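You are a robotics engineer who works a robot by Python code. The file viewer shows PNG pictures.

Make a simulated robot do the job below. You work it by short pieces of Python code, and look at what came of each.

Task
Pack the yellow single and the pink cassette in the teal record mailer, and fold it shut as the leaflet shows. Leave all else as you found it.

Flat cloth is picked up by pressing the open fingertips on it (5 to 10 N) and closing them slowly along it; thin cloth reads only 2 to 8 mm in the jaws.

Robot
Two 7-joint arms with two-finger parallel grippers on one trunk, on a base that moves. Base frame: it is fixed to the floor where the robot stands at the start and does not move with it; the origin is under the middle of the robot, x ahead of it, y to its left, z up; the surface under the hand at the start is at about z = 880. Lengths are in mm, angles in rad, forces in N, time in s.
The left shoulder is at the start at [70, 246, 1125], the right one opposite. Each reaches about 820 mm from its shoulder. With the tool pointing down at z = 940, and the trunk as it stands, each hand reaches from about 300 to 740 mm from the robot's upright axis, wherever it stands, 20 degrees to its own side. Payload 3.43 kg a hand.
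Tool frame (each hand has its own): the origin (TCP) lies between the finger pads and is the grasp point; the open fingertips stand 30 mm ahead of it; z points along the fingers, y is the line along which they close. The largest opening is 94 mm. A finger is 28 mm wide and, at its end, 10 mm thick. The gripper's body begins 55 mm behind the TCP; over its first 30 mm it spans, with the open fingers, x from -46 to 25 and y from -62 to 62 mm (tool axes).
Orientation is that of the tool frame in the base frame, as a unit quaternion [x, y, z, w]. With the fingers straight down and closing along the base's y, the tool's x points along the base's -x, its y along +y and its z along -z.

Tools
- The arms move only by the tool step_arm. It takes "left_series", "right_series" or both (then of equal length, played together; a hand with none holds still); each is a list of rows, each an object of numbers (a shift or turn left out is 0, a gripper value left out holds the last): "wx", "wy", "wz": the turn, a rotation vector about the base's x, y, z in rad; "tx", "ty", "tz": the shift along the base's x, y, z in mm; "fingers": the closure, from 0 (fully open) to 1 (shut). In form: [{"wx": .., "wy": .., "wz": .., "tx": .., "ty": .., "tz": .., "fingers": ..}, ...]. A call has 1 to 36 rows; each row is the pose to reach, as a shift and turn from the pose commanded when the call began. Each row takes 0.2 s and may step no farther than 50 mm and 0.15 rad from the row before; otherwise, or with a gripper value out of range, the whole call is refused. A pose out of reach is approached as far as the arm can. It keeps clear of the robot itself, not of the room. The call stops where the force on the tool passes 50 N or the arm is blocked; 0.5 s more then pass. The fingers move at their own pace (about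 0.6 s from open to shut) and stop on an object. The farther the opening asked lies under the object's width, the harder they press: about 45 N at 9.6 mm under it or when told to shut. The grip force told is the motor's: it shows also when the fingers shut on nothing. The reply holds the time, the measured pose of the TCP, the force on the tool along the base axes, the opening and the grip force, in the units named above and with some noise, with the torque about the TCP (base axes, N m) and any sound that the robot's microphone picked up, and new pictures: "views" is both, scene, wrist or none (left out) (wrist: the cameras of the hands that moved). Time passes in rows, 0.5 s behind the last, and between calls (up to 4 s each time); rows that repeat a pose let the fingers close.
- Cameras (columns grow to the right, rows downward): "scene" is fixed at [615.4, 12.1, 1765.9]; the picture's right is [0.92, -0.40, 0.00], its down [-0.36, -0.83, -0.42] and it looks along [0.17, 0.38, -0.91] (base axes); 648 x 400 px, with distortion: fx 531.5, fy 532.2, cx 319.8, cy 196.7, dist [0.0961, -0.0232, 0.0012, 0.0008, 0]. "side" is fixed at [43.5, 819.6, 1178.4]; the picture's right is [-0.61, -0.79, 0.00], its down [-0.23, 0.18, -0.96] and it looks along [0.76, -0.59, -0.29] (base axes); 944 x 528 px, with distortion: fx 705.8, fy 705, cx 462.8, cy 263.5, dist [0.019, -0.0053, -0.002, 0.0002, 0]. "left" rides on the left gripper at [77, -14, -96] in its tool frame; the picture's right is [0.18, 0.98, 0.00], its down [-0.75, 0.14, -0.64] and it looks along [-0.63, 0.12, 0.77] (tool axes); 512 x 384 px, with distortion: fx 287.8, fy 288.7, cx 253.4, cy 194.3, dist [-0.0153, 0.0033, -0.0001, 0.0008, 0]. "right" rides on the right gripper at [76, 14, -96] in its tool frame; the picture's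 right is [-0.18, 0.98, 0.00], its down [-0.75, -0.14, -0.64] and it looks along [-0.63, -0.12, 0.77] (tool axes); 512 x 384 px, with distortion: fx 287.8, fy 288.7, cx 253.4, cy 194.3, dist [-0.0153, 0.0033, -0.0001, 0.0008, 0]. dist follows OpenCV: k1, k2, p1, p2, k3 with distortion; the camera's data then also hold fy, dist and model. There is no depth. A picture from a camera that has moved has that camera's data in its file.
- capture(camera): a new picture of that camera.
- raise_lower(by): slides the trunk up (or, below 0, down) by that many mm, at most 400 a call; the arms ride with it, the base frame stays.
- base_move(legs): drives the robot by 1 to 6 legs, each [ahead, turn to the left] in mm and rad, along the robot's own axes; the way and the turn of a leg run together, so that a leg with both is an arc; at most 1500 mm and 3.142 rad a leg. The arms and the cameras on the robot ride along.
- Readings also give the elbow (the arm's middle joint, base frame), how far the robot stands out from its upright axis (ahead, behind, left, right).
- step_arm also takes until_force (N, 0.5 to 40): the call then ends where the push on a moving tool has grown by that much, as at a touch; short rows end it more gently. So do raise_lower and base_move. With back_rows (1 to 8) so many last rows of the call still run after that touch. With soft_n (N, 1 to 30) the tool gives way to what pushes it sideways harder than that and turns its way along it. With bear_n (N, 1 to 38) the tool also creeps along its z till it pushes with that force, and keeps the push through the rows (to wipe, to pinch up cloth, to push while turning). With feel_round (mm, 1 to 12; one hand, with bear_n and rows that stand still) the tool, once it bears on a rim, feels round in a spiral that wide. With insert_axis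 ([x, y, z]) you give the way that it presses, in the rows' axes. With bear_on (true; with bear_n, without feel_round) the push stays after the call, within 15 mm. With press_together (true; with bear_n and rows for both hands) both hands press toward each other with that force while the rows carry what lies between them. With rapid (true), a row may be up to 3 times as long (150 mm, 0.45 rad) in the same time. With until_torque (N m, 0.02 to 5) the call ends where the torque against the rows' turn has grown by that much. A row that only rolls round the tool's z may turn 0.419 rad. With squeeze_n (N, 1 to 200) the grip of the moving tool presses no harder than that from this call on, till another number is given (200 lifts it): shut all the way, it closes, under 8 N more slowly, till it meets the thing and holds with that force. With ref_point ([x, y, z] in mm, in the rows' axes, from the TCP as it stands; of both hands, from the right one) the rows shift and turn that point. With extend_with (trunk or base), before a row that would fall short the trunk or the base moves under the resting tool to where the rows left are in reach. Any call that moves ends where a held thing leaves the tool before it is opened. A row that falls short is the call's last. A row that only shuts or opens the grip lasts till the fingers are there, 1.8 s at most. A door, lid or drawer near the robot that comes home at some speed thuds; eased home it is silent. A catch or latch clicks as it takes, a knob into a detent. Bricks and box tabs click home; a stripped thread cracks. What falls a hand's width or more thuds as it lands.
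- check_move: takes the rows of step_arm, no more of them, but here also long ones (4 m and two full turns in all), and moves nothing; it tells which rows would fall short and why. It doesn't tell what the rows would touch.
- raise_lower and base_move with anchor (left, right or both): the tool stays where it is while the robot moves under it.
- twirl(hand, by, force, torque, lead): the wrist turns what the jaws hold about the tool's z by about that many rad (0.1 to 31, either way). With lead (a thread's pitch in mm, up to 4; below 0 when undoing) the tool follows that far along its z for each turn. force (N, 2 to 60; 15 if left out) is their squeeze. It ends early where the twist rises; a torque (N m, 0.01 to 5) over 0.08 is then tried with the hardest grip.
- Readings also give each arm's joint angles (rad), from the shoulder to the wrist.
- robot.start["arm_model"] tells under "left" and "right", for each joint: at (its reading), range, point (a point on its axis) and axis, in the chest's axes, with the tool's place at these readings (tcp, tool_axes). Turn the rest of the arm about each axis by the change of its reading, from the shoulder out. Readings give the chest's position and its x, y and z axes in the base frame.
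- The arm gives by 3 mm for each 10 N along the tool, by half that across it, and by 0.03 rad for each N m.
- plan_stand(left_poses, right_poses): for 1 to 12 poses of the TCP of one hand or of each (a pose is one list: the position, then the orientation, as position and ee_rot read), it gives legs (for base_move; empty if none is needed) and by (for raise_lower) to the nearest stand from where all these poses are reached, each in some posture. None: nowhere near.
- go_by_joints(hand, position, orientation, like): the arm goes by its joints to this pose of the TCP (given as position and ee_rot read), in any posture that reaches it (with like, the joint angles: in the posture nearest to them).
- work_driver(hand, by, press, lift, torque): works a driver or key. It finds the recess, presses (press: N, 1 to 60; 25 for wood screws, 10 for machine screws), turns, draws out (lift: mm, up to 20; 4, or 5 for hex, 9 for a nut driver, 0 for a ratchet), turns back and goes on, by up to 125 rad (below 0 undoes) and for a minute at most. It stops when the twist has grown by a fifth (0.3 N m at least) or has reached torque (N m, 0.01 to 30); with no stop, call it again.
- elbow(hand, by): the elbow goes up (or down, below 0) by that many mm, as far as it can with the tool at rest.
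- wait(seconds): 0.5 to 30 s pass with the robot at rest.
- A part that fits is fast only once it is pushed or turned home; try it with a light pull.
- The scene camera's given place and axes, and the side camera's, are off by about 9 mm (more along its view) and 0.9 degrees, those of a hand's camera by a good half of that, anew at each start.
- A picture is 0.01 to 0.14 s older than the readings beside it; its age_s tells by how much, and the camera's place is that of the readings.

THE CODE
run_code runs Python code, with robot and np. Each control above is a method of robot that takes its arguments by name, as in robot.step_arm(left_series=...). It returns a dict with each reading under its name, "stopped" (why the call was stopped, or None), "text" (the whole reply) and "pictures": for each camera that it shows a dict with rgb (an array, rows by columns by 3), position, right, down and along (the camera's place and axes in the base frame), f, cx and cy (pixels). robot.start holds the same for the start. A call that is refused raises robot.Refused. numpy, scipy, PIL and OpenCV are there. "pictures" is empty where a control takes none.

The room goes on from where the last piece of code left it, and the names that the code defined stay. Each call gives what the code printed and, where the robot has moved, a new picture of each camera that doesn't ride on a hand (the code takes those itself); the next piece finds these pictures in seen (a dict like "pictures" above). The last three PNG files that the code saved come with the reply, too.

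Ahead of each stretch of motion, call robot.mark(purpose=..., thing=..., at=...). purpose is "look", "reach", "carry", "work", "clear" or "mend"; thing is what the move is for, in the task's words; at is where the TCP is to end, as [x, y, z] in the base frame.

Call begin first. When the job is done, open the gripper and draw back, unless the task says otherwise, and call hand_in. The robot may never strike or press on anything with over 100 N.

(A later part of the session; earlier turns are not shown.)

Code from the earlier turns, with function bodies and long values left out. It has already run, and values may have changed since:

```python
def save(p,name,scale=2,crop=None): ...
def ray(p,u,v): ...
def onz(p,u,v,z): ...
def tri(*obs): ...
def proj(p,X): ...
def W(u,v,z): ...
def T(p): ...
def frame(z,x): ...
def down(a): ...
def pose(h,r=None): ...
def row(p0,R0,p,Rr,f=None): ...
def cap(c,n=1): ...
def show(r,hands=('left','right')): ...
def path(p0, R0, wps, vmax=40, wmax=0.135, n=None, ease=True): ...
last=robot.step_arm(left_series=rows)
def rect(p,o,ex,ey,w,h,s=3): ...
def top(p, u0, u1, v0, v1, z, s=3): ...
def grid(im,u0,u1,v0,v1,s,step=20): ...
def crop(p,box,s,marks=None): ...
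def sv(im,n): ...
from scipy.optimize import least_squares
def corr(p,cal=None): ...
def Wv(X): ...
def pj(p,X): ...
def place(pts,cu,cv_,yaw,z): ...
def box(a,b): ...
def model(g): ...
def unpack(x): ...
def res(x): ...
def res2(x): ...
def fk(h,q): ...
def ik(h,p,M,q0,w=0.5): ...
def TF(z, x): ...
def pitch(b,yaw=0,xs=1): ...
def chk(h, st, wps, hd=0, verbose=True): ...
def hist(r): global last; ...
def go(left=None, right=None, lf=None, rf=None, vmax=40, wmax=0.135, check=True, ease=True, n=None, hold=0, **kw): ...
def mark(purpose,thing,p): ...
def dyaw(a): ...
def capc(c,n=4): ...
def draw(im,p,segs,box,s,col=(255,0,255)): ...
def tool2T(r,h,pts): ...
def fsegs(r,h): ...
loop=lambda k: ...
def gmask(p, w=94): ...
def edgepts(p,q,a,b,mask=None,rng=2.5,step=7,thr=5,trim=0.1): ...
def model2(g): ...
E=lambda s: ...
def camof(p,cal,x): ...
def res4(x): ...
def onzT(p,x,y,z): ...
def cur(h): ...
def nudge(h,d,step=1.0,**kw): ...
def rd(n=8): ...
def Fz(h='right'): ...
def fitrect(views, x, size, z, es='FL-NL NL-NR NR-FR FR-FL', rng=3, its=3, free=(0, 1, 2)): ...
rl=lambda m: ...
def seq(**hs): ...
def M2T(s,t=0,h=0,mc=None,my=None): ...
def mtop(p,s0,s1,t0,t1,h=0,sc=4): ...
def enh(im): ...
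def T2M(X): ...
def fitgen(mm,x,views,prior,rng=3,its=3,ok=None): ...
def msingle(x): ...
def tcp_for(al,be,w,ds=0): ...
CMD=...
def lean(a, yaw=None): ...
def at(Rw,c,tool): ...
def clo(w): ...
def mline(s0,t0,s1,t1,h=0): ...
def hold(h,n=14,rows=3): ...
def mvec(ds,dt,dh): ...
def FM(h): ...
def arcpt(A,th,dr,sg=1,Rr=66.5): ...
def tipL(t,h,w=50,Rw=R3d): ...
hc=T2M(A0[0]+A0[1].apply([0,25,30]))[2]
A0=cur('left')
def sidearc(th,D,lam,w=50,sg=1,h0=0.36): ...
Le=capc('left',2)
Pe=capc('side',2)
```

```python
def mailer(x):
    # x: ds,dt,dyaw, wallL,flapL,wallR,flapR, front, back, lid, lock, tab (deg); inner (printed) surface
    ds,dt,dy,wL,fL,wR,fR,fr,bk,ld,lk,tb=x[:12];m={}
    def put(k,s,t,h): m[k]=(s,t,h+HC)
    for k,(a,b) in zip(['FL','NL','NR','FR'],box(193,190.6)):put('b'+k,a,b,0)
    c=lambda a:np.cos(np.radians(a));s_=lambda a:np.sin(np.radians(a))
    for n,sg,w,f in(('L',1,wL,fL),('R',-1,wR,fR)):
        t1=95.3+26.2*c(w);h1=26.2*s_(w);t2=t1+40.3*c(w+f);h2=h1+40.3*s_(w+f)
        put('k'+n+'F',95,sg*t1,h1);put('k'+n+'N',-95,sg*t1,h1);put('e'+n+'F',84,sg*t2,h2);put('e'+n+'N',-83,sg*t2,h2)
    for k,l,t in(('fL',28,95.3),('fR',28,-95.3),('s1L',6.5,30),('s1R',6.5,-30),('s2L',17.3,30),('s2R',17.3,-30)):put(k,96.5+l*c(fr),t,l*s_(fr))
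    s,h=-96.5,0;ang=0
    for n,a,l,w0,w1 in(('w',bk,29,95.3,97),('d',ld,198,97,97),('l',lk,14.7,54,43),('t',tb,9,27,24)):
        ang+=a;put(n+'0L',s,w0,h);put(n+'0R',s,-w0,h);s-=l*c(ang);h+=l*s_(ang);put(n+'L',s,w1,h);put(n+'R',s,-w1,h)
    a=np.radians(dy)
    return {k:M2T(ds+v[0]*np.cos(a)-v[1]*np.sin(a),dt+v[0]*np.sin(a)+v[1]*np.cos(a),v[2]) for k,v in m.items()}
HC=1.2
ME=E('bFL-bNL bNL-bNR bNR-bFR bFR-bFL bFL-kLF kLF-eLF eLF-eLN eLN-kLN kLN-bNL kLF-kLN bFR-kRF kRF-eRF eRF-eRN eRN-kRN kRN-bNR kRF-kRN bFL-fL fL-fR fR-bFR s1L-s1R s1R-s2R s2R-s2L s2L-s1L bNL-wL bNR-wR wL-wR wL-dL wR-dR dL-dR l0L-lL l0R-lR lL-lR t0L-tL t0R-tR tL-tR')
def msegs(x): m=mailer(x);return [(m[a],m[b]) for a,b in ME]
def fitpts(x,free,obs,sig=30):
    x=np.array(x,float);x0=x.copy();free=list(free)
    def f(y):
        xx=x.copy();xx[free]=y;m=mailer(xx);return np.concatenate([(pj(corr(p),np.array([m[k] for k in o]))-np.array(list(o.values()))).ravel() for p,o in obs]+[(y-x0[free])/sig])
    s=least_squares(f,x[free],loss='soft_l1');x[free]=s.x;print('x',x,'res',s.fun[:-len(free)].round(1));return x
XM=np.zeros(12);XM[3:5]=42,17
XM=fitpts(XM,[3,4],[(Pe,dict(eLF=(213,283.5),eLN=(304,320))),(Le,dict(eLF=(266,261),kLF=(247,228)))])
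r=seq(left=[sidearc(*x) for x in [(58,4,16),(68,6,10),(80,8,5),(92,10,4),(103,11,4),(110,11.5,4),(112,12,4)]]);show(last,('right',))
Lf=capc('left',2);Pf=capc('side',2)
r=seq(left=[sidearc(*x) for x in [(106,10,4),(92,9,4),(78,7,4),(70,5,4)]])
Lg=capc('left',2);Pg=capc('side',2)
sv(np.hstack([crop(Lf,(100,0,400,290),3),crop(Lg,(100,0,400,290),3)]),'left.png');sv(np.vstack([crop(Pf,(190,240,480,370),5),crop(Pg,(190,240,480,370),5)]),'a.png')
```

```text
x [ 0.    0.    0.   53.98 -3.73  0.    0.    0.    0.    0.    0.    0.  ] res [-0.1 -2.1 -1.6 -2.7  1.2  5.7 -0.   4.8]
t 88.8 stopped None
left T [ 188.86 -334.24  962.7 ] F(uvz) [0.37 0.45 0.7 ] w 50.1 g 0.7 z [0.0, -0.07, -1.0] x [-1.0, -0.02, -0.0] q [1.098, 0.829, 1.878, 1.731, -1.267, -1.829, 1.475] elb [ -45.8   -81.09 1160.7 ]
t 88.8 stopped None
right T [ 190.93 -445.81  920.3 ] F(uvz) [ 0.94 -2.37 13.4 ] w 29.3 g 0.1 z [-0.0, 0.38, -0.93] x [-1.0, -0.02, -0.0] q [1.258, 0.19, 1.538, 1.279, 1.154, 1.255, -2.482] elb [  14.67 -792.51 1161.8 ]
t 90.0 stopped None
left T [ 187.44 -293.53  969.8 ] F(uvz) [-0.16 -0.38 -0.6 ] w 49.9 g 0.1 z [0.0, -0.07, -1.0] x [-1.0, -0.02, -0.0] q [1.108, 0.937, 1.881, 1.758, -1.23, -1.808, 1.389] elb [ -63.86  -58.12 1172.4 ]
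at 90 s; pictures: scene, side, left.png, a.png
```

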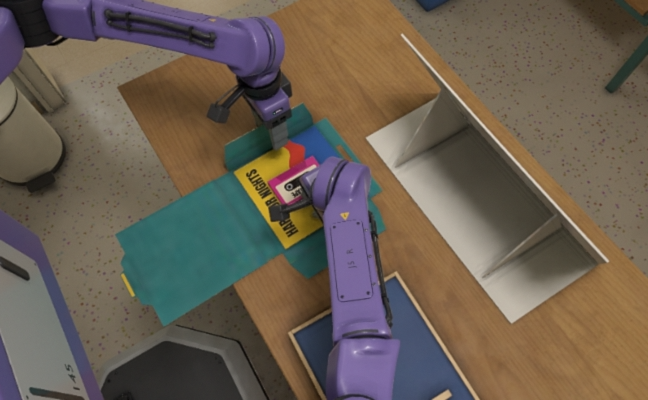

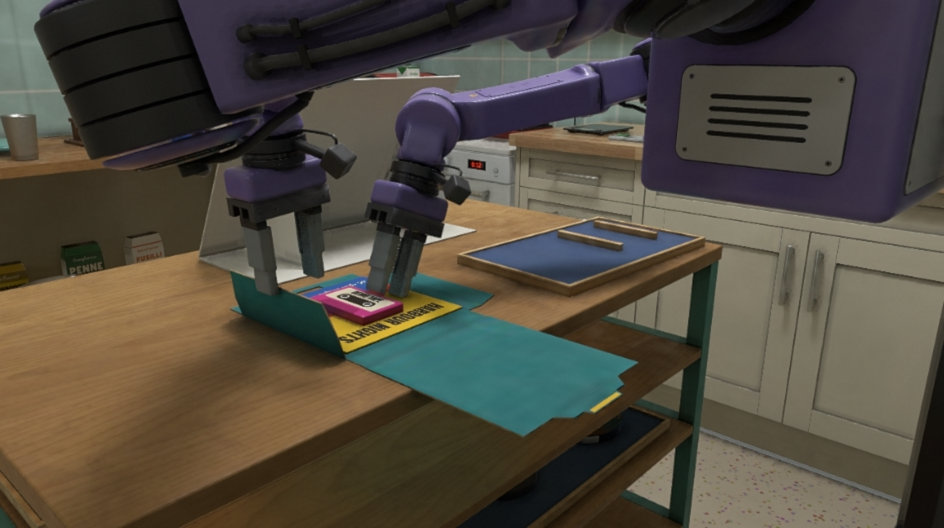

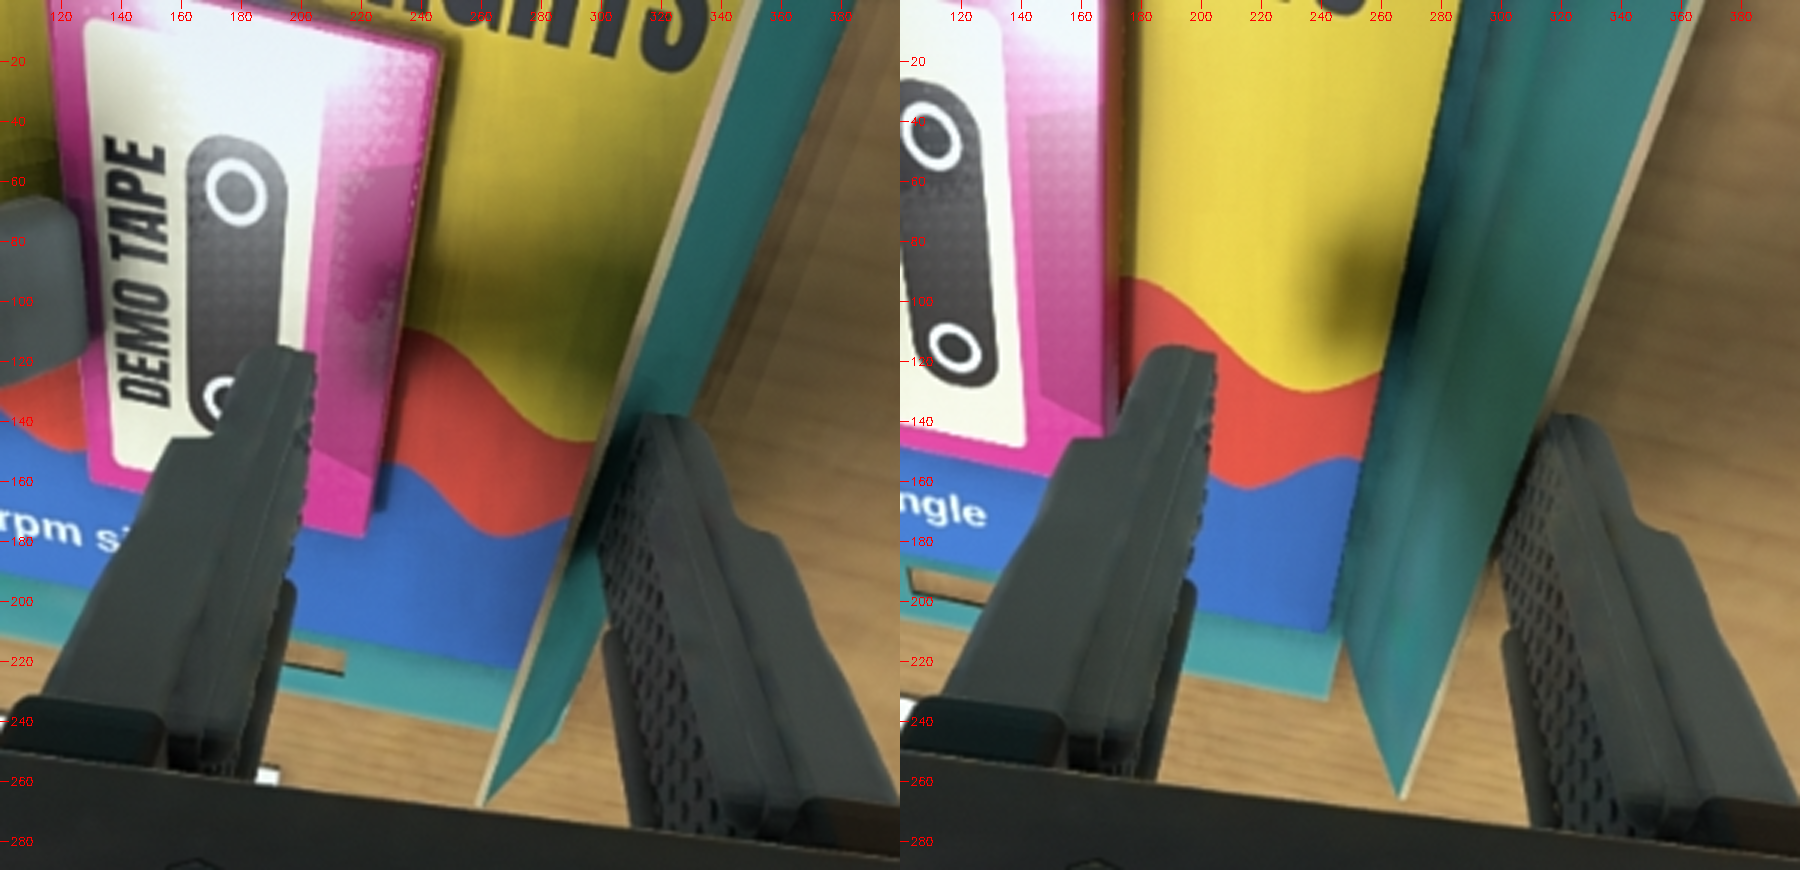

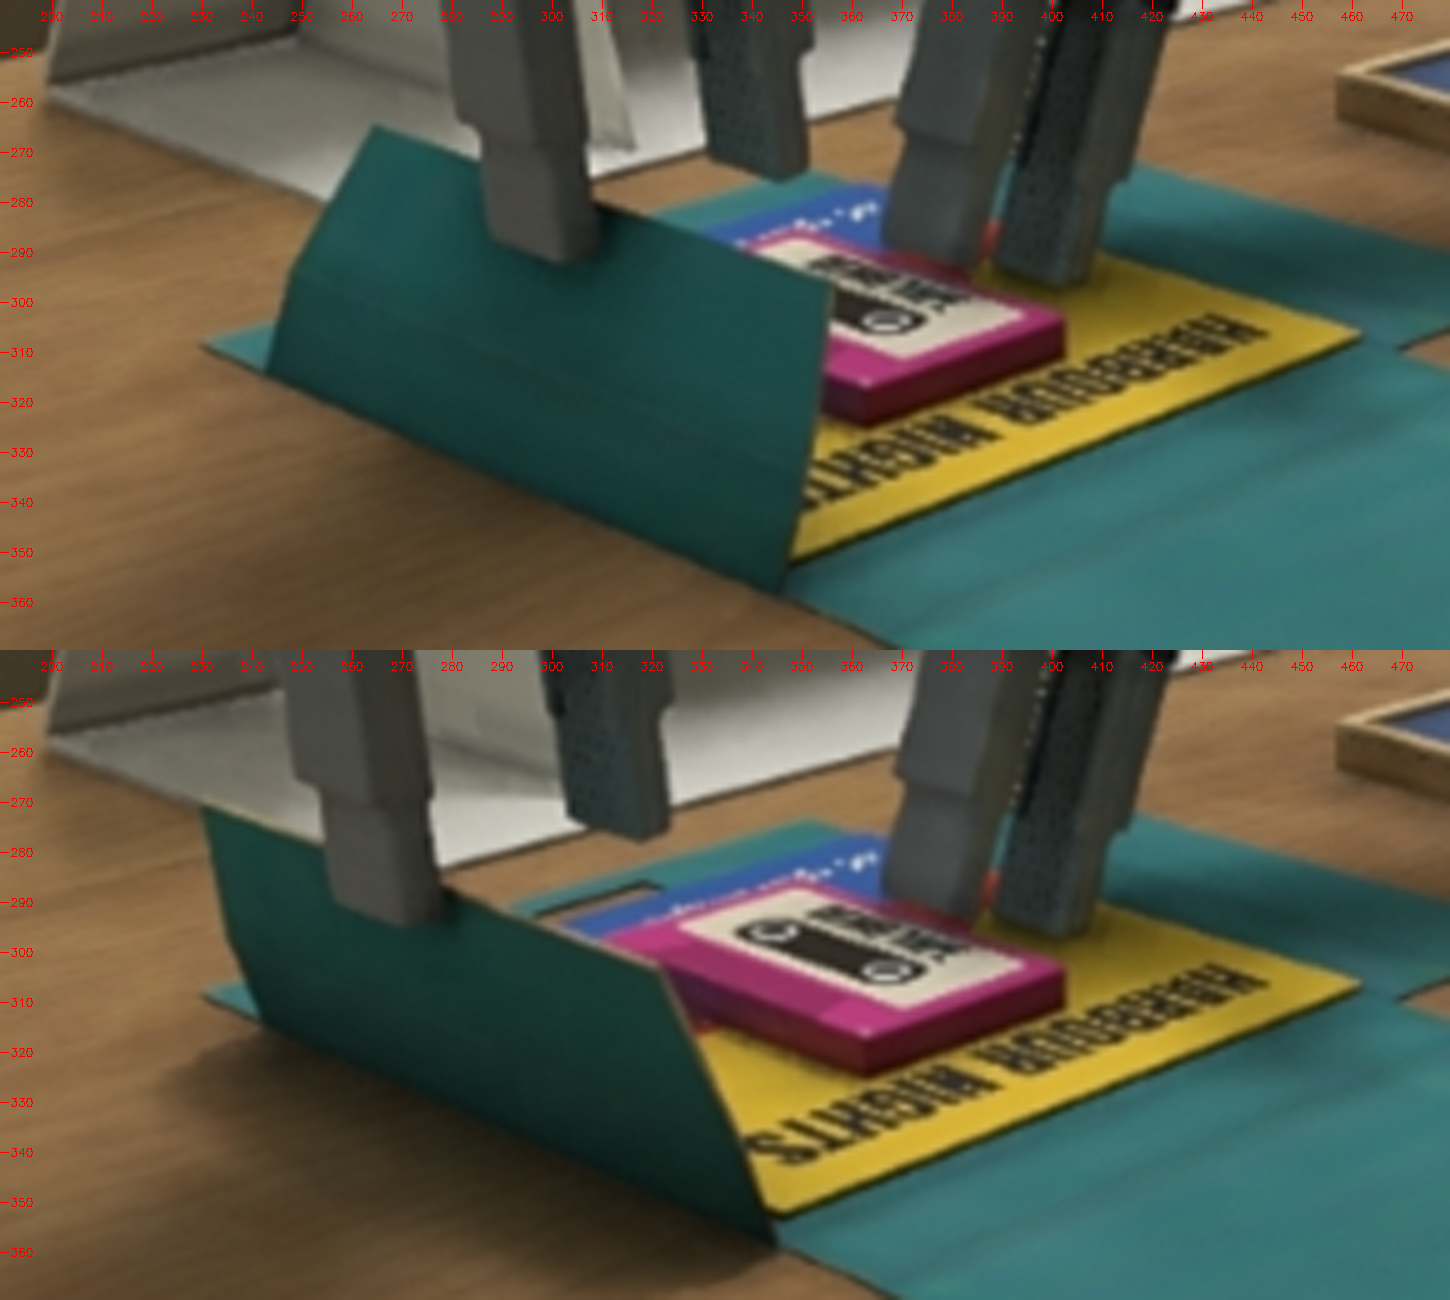

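```python
x=fitpts(XM,[3,4],[(Pf,dict(eLF=(264.5,264.8),eLN=(355.5,296),kLF=(248,293.5),kLN=(351,332.5),fL=(230,308))),(Lf,dict(eLF=(260,268)))])
xg_=fitpts(XM,[3,4],[(Pg,dict(eLF=(230,271),eLN=(321.5,302.5),kLF=(235.5,298))),(Lg,dict(eLF=(266.5,265.5),fL=(242,232.5)))])
print(T2M(tool2T(last,'left',[(0,25,30)])),T2M(mailer(xg_)['eLN']))
sv(np.hstack([draw(crop(Lg,(100,0,400,290),3),Lg,msegs(xg_),(100,0),3),draw(crop(Pg,(190,180,490,470),3),Pg,msegs(xg_),(190,180),3)]),'a.png')
```

```text
x [  0.     0.     0.   106.56  11.83   0.     0.     0.     0.     0.     0.     0.  ] res [-0.  -3.2  0.1 -3.6 -0.3 -2.  -0.8 -0.5  0.7 -1.  -3.6  5.3]
x [ 0.   0.   0.  56.9 25.3  0.   0.   0.   0.   0.   0.   0. ] res [-0.7 -2.  -1.9 -0.1 -3.9  0.5 -0.9  3.6 -3.5  2.5]
[[ -0.99 115.27  58.52]] [-83.   115.07  63.08]
at 90 s; pictures: a.png
```

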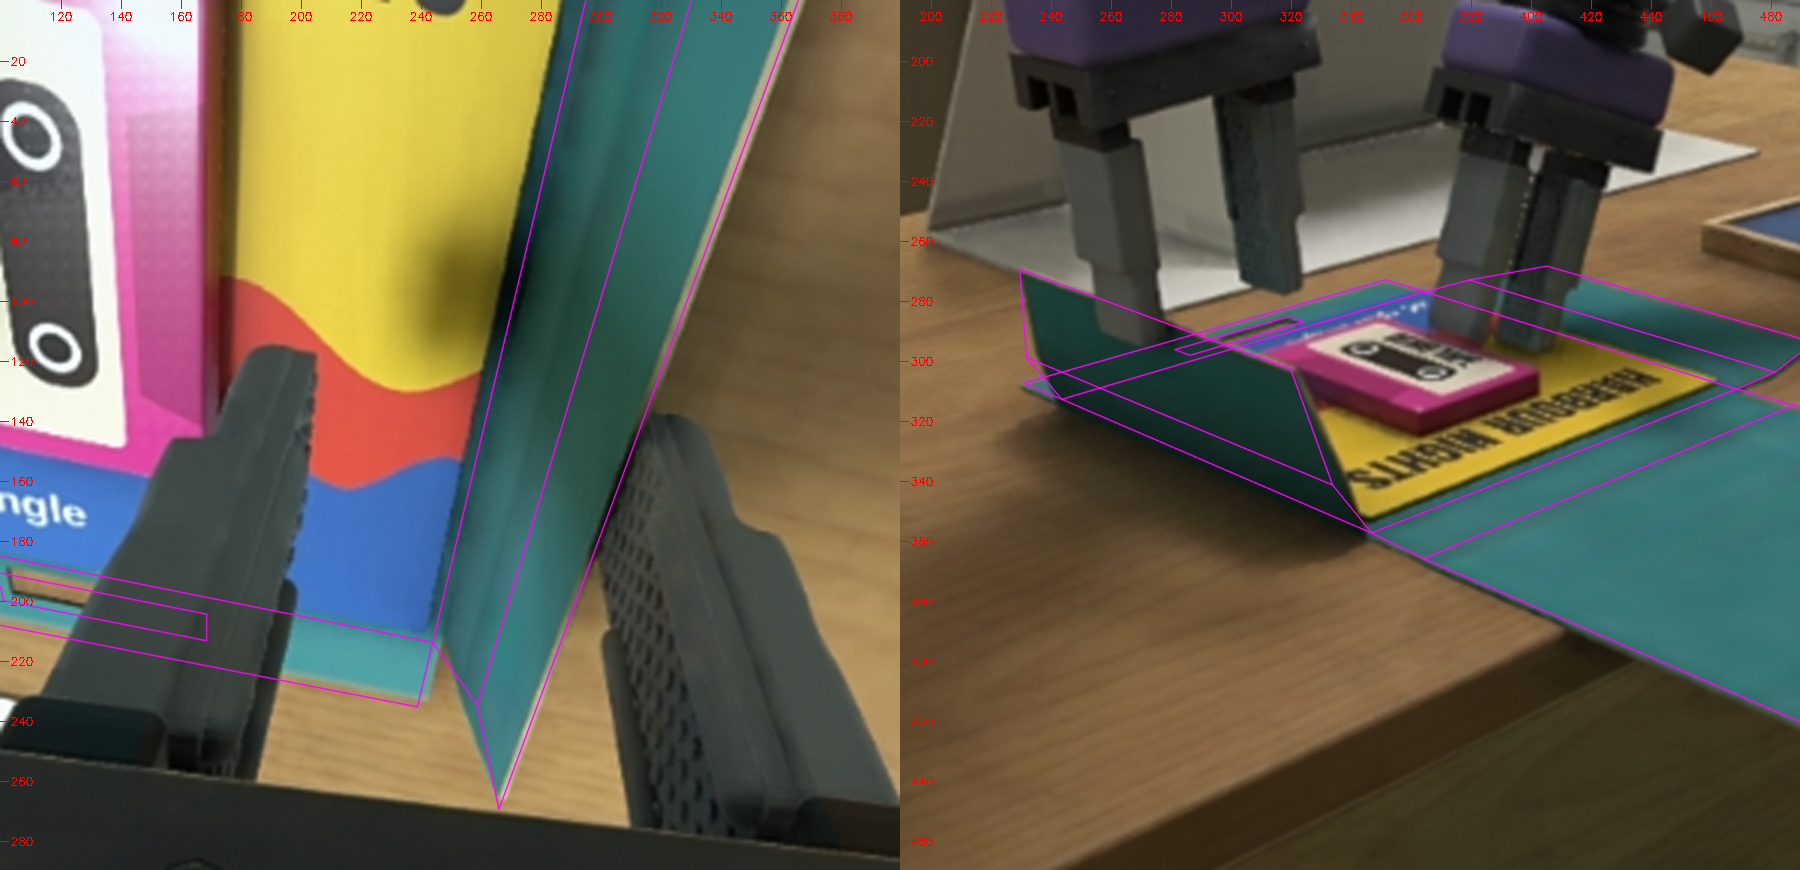

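```python
HC=-0.8
R2=lean(-2)
def tipR(t,h,w=54,Rw=R2): return at(Rw,M2T(0,-t,h),(0,-w/2,30))
HL=at(lean(22),M2T(0,72,7.5),(0,25,30))
CMD['right']=None
mark('reach','record mailer, right side wall',tipR(167,1)[0])
r=go(left=[tipL(121,72,50,lean(5)),tipL(92,76,44,lean(12)),at(lean(20),M2T(0,76,45),(0,25,30)),HL],lf=[clo(50),clo(40),clo(30),clo(30),clo(30)],
     right=[at(lean(-20),M2T(0,-76,20),(0,-25,30)),tipR(135,24,40,lean(-8)),tipR(167,6)],rf=[clo(30),clo(30),clo(54),clo(54)],vmax=28)
Lh=capc('left',2);Rh=capc('right',4);Ph=capc('side',2);rh=last
sv(draw(crop(Rh,(0,0,512,384),3),Rh,msegs(XM)+fsegs(rh,'right'),(0,0),3),'a.png');sv(crop(Ph,(190,220,540,390),4),'b.png')
print(T2M(tool2T(last,'right',[(0,-27,30),(0,-37,30),(0,27,30)])))
```

```text
t 92.1 stopped None
left T [ 189.28 -328.34  923.1 ] F(uvz) [ 0.57 -0.9  -0.7 ] w 30.0 g 0.1 z [0.0, -0.38, -0.93] x [-1.0, -0.02, 0.0] q [0.92, 0.929, 1.976, 1.684, -1.241, -1.457, 1.094] elb [ -79.03  -56.76 1139.8 ]
right T [ 191.31 -528.06  911.  ] F(uvz) [-0.18  0.13  1.6 ] w 53.8 g 0.1 z [-0.01, 0.03, -1.0] x [-1.0, -0.02, 0.01] q [1.421, 0.229, 1.339, 1.333, 1.079, 1.487, -2.485] elb [  23.56 -808.78 1199.5 ]
[[  -1.41 -167.92    0.58]
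 [  -1.42 -177.92    0.23]
 [  -1.38 -113.96    2.46]]
at 92 s; pictures: scene, side, a.png, b.png
```

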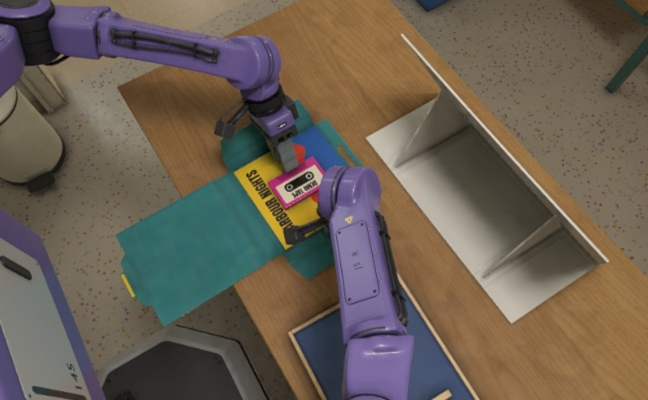

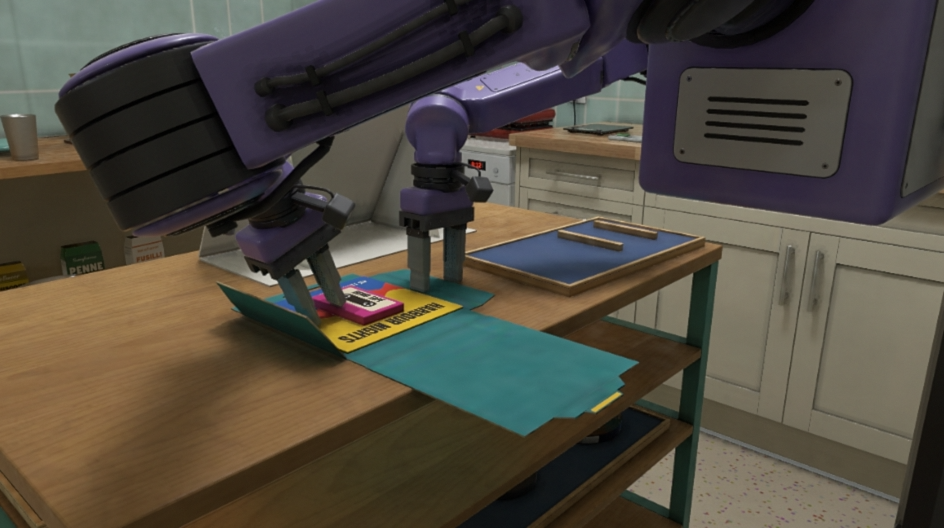

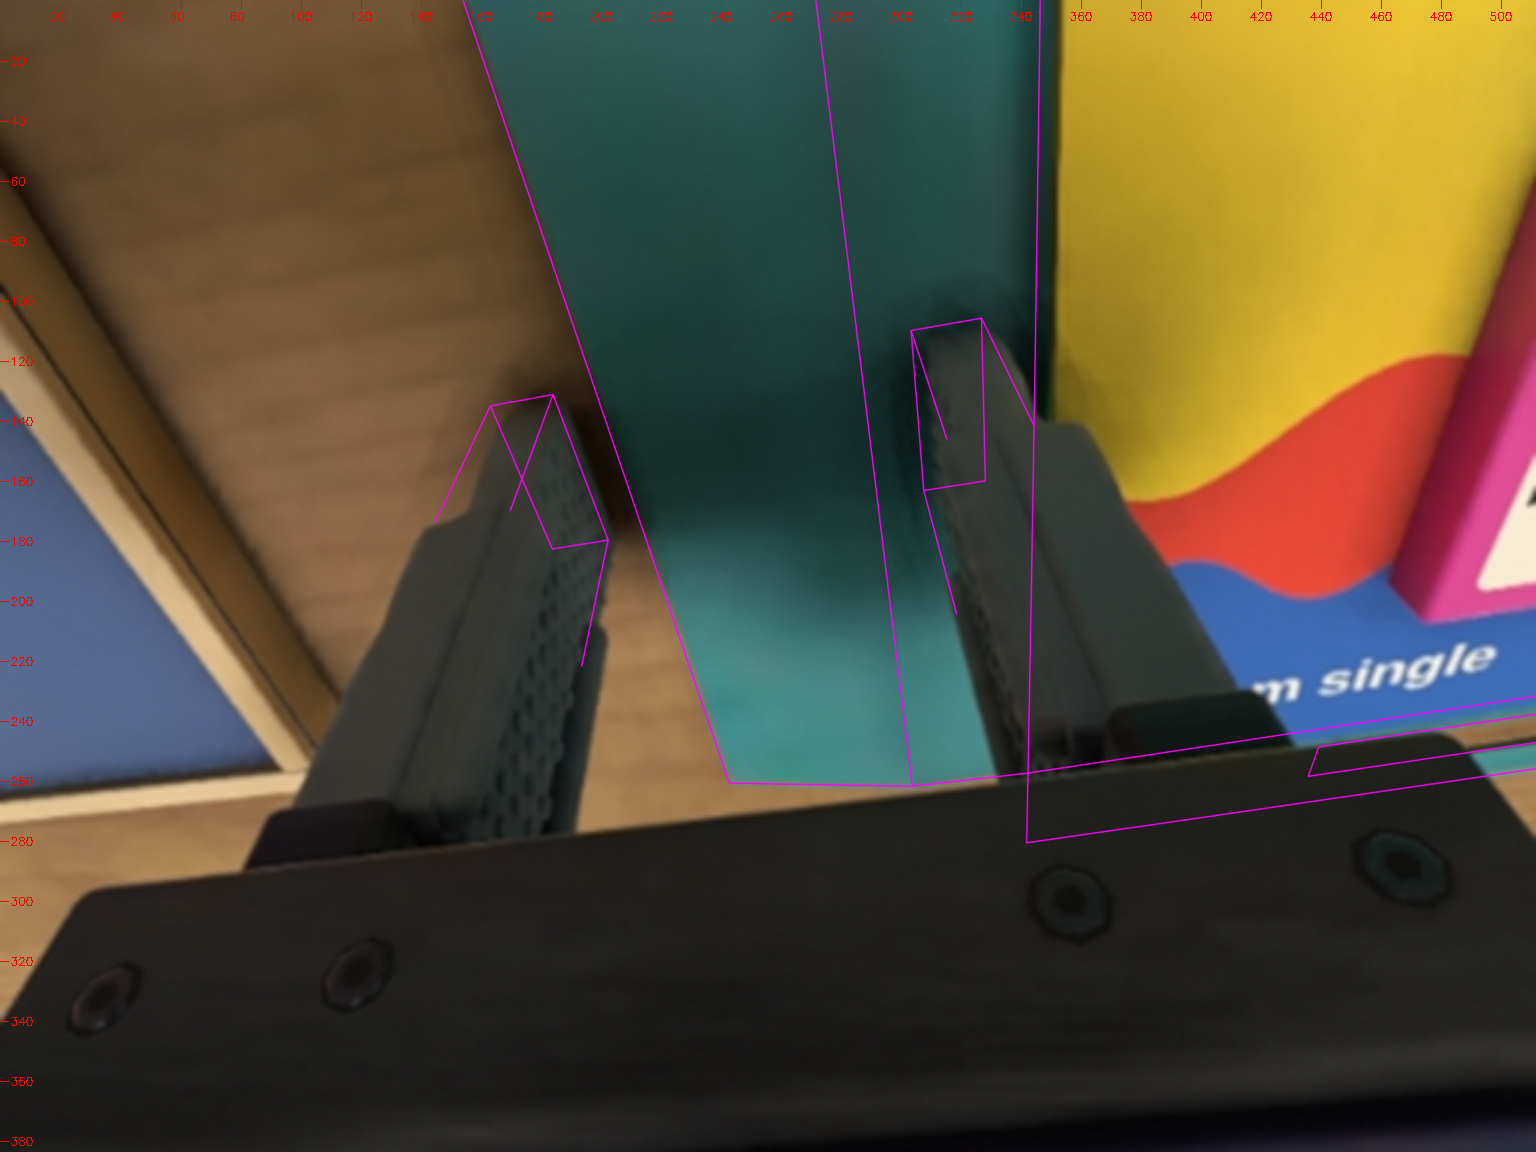

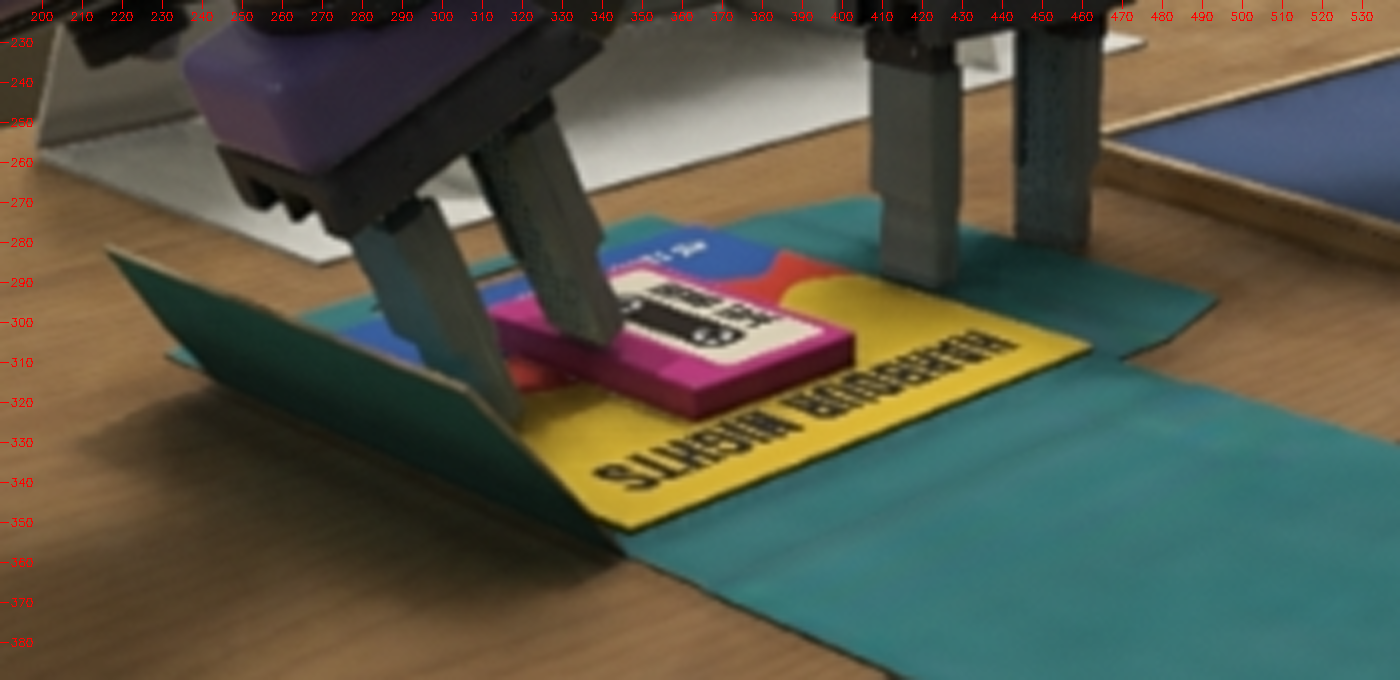

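```python
XM=fitpts(XM,[3,4],[(Ph,dict(eLF=(216.5,282),eLN=(307,316),kLF=(232,302)))],sig=60)
CMD['right']=(pose('right')[0]-[0,0,0.5],CMD['right'][1])
mark('work','record mailer, hold it down',HL[0]-[0,0,4])
r=nudge('left',(0,0,-3),step=1.5)
r=hold('left',16)
mark('work','record mailer, right side wall',M2T(0,-45,85))
r=nudge('right',mvec(0,8,-0.2),step=2.7,hold=2);show(last,('left',))
for i in range(3):
    if FM('right')[1]<-4.2:break
    r=nudge('right',mvec(0,1.0,0),step=1,hold=1)
print(T2M(tool2T(last,'right',[(0,-27,30),(0,-37,30),(0,27,30)])),last['right_torque'],T2M(cur('right')[0]+cur('right')[1].apply([0,-27,30])))
Rh=capc('right',4);sv(crop(Rh,(130,60,360,260),5),'a.png')
```

```text
x [ 0.    0.    0.   52.29  5.72  0.    0.    0.    0.    0.    0.    0.  ] res [-0.6 -2.  -1.4 -0.5 -1.5 -0.6]
t 92.7 stopped None
left T [ 188.95 -327.88  922.7 ] F(uvz) [ 1.01 -0.66  2.2 ] w 29.7 g 0.0 z [0.01, -0.38, -0.93] x [-1.0, -0.02, 0.0] q [0.918, 0.93, 1.976, 1.686, -1.243, -1.452, 1.093] elb [ -77.56  -57.7  1140.9 ]
t 93.5 stopped None
left T [ 188.05 -327.13  920.5 ] F(uvz) [ 0.13 -1.13 13.3 ] w 29.4 g 0.0 z [0.01, -0.37, -0.93] x [-1.0, -0.02, -0.01] q [0.918, 0.927, 1.97, 1.679, -1.246, -1.447, 1.087] elb [ -79.07  -60.9  1141.2 ]
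t 94.6 stopped None
right T [ 191.91 -520.96  911.2 ] F(uvz) [ 1.33 -4.46  1.7 ] w 54.4 g 2.1 z [-0.01, 0.03, -1.0] x [-1.0, -0.02, 0.01] q [1.419, 0.202, 1.337, 1.309, 1.079, 1.491, -2.482] elb [  24.54 -796.69 1199.5 ]
t 94.6 stopped None
left T [ 188.04 -327.23  920.3 ] F(uvz) [-1.41  1.33 14.5 ] w 29.4 g 0.0 z [0.01, -0.37, -0.93] x [-1.0, -0.02, -0.0] q [0.92, 0.927, 1.969, 1.679, -1.248, -1.449, 1.089] elb [ -79.07  -60.9  1141.2 ]
[[  -0.69 -161.03    0.94]
 [  -0.72 -171.03    0.66]
 [  -0.55 -107.05    2.48]] [-0.14, -0.07, -0.02] [  -1.18 -159.92   -0.12]
at 95 s; pictures: scene, side, a.png
```

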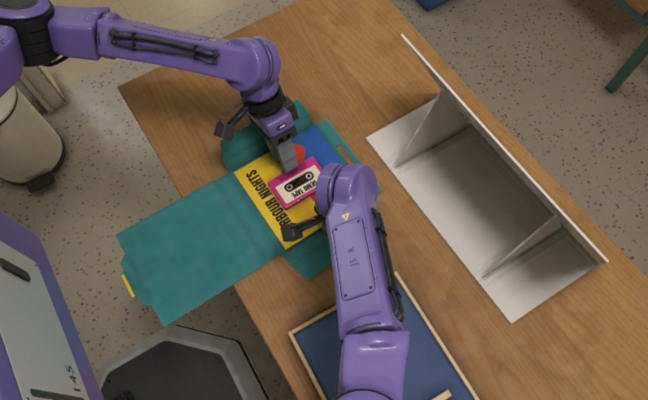

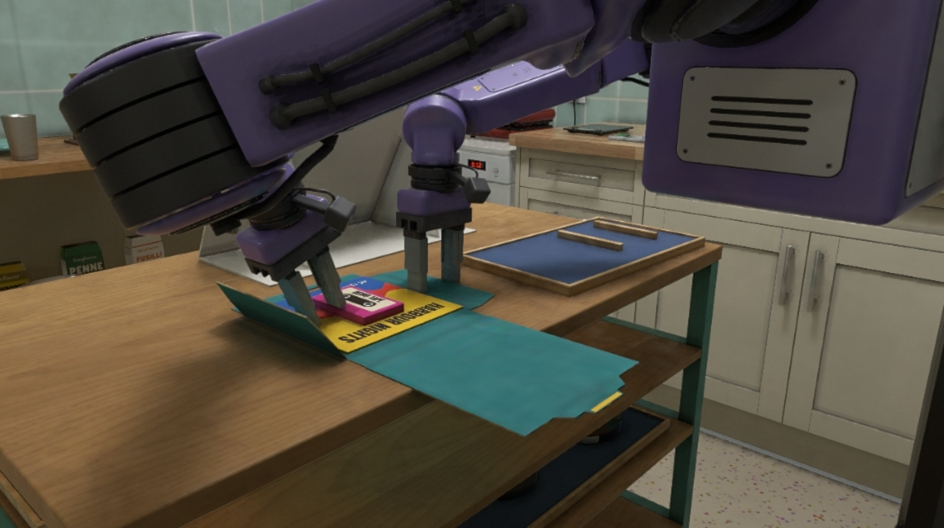

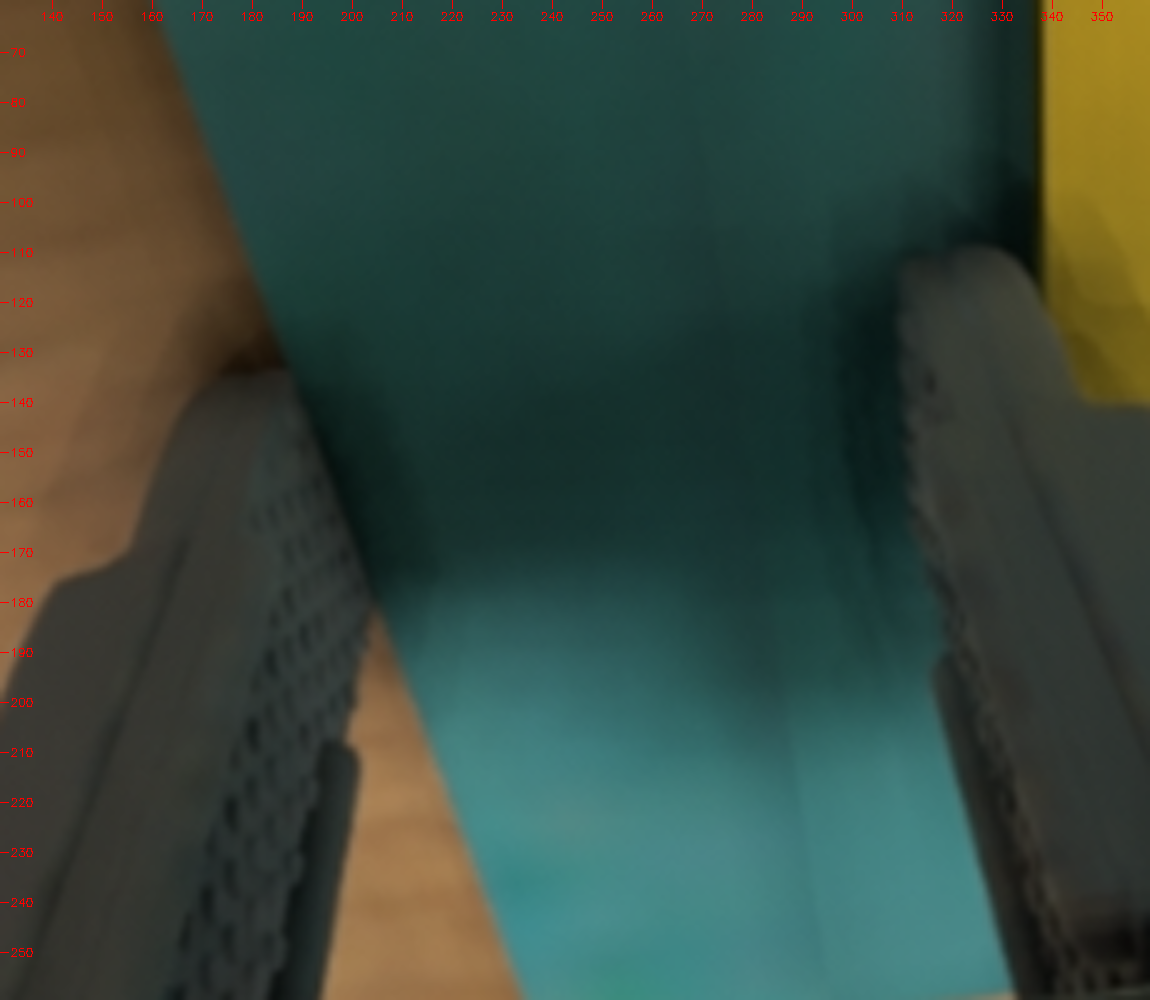

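```python
A0=cur('right')
r=seq(right=[arcpt(A0,*x,sg=-1) for x in [(2.5,1.0),(7,2.0),(11,2.6)]])
Rh=capc('right',2);save(Rh,'right.png');print(T2M(cur('right')[0]+cur('right')[1].apply([0,-27,28.5])))
```

```text
t 95.8 stopped None
right T [ 191.45 -519.37  922.8 ] F(uvz) [-0.11 -8.48  0.8 ] w 55.0 g 4.2 z [-0.01, 0.02, -1.0] x [-1.0, -0.02, 0.01] q [1.442, 0.199, 1.339, 1.316, 1.086, 1.515, -2.484] elb [  27.21 -800.95 1210.  ]
[  -1.18 -156.2    13.57]
at 96 s; pictures: scene, side, right.png
```

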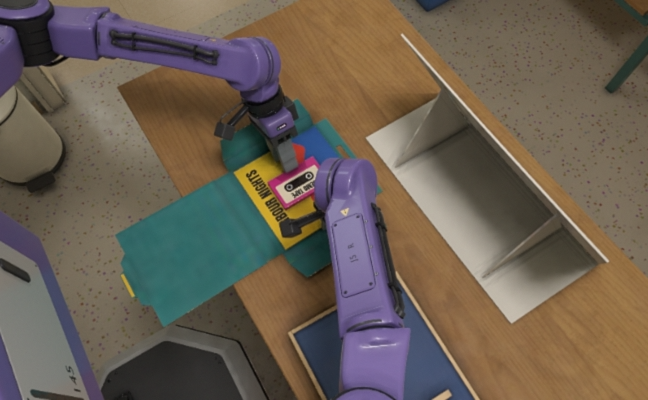

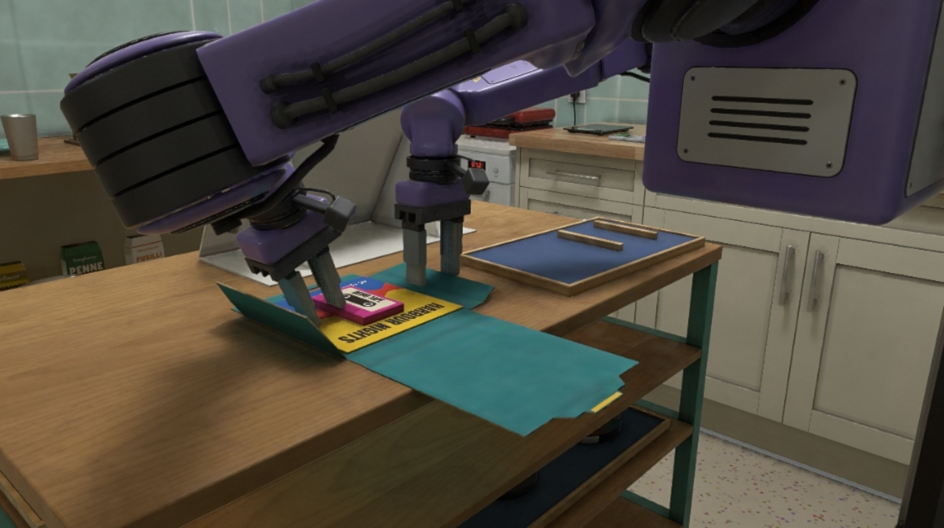

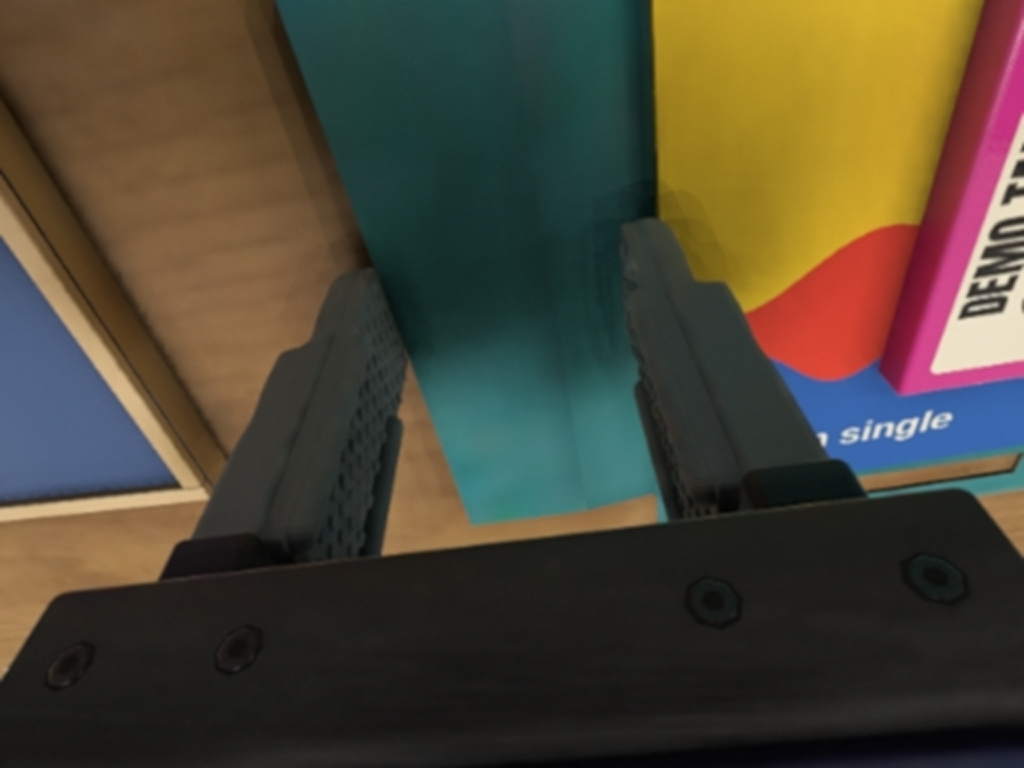

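```python
def edgeR(th,D,lam,w=54,f=None):
    a=np.radians(th);rr=66.7-D
    return (*at(lean(-lam),M2T(-1.2,-(95.3+rr*np.cos(a)),1.25+rr*np.sin(a)),(0,-w/2,30)),f)
print(T2M(cur('right')[0]),T2M(edgeR(10.1,4.85,2)[0]))
r=seq(right=[edgeR(*x) for x in [(14,4.9,3),(20,4.9,5),(27,4.9,7),(35,5,9),(44,5,11),(54,5.1,12),(65,5.2,12),(77,5.3,12),(89,5.4,12),(101,5.5,12),(110,5.6,12),(114,5.6,12)]])
Ri=capc('right',2);Li=capc('left',2);Pi=capc('side',2);save(Ri,'right.png');save(Li,'left.png');sv(crop(Pi,(270,200,540,370),5),'a.png')
```

```text
[  -1.18 -130.21   42.99] [  -1.2  -130.25   43.02]
t 99.5 stopped None
right T [ 190.14 -435.97  971.4 ] F(uvz) [-0.77 -0.39 -0.7 ] w 53.9 g 0.0 z [-0.01, 0.21, -0.98] x [-1.0, -0.02, 0.0] q [1.426, 0.08, 1.48, 1.234, 1.141, 1.471, -2.466] elb [  28.4  -762.98 1207.6 ]
at 99 s; pictures: scene, side, right.png, left.png, a.png
```

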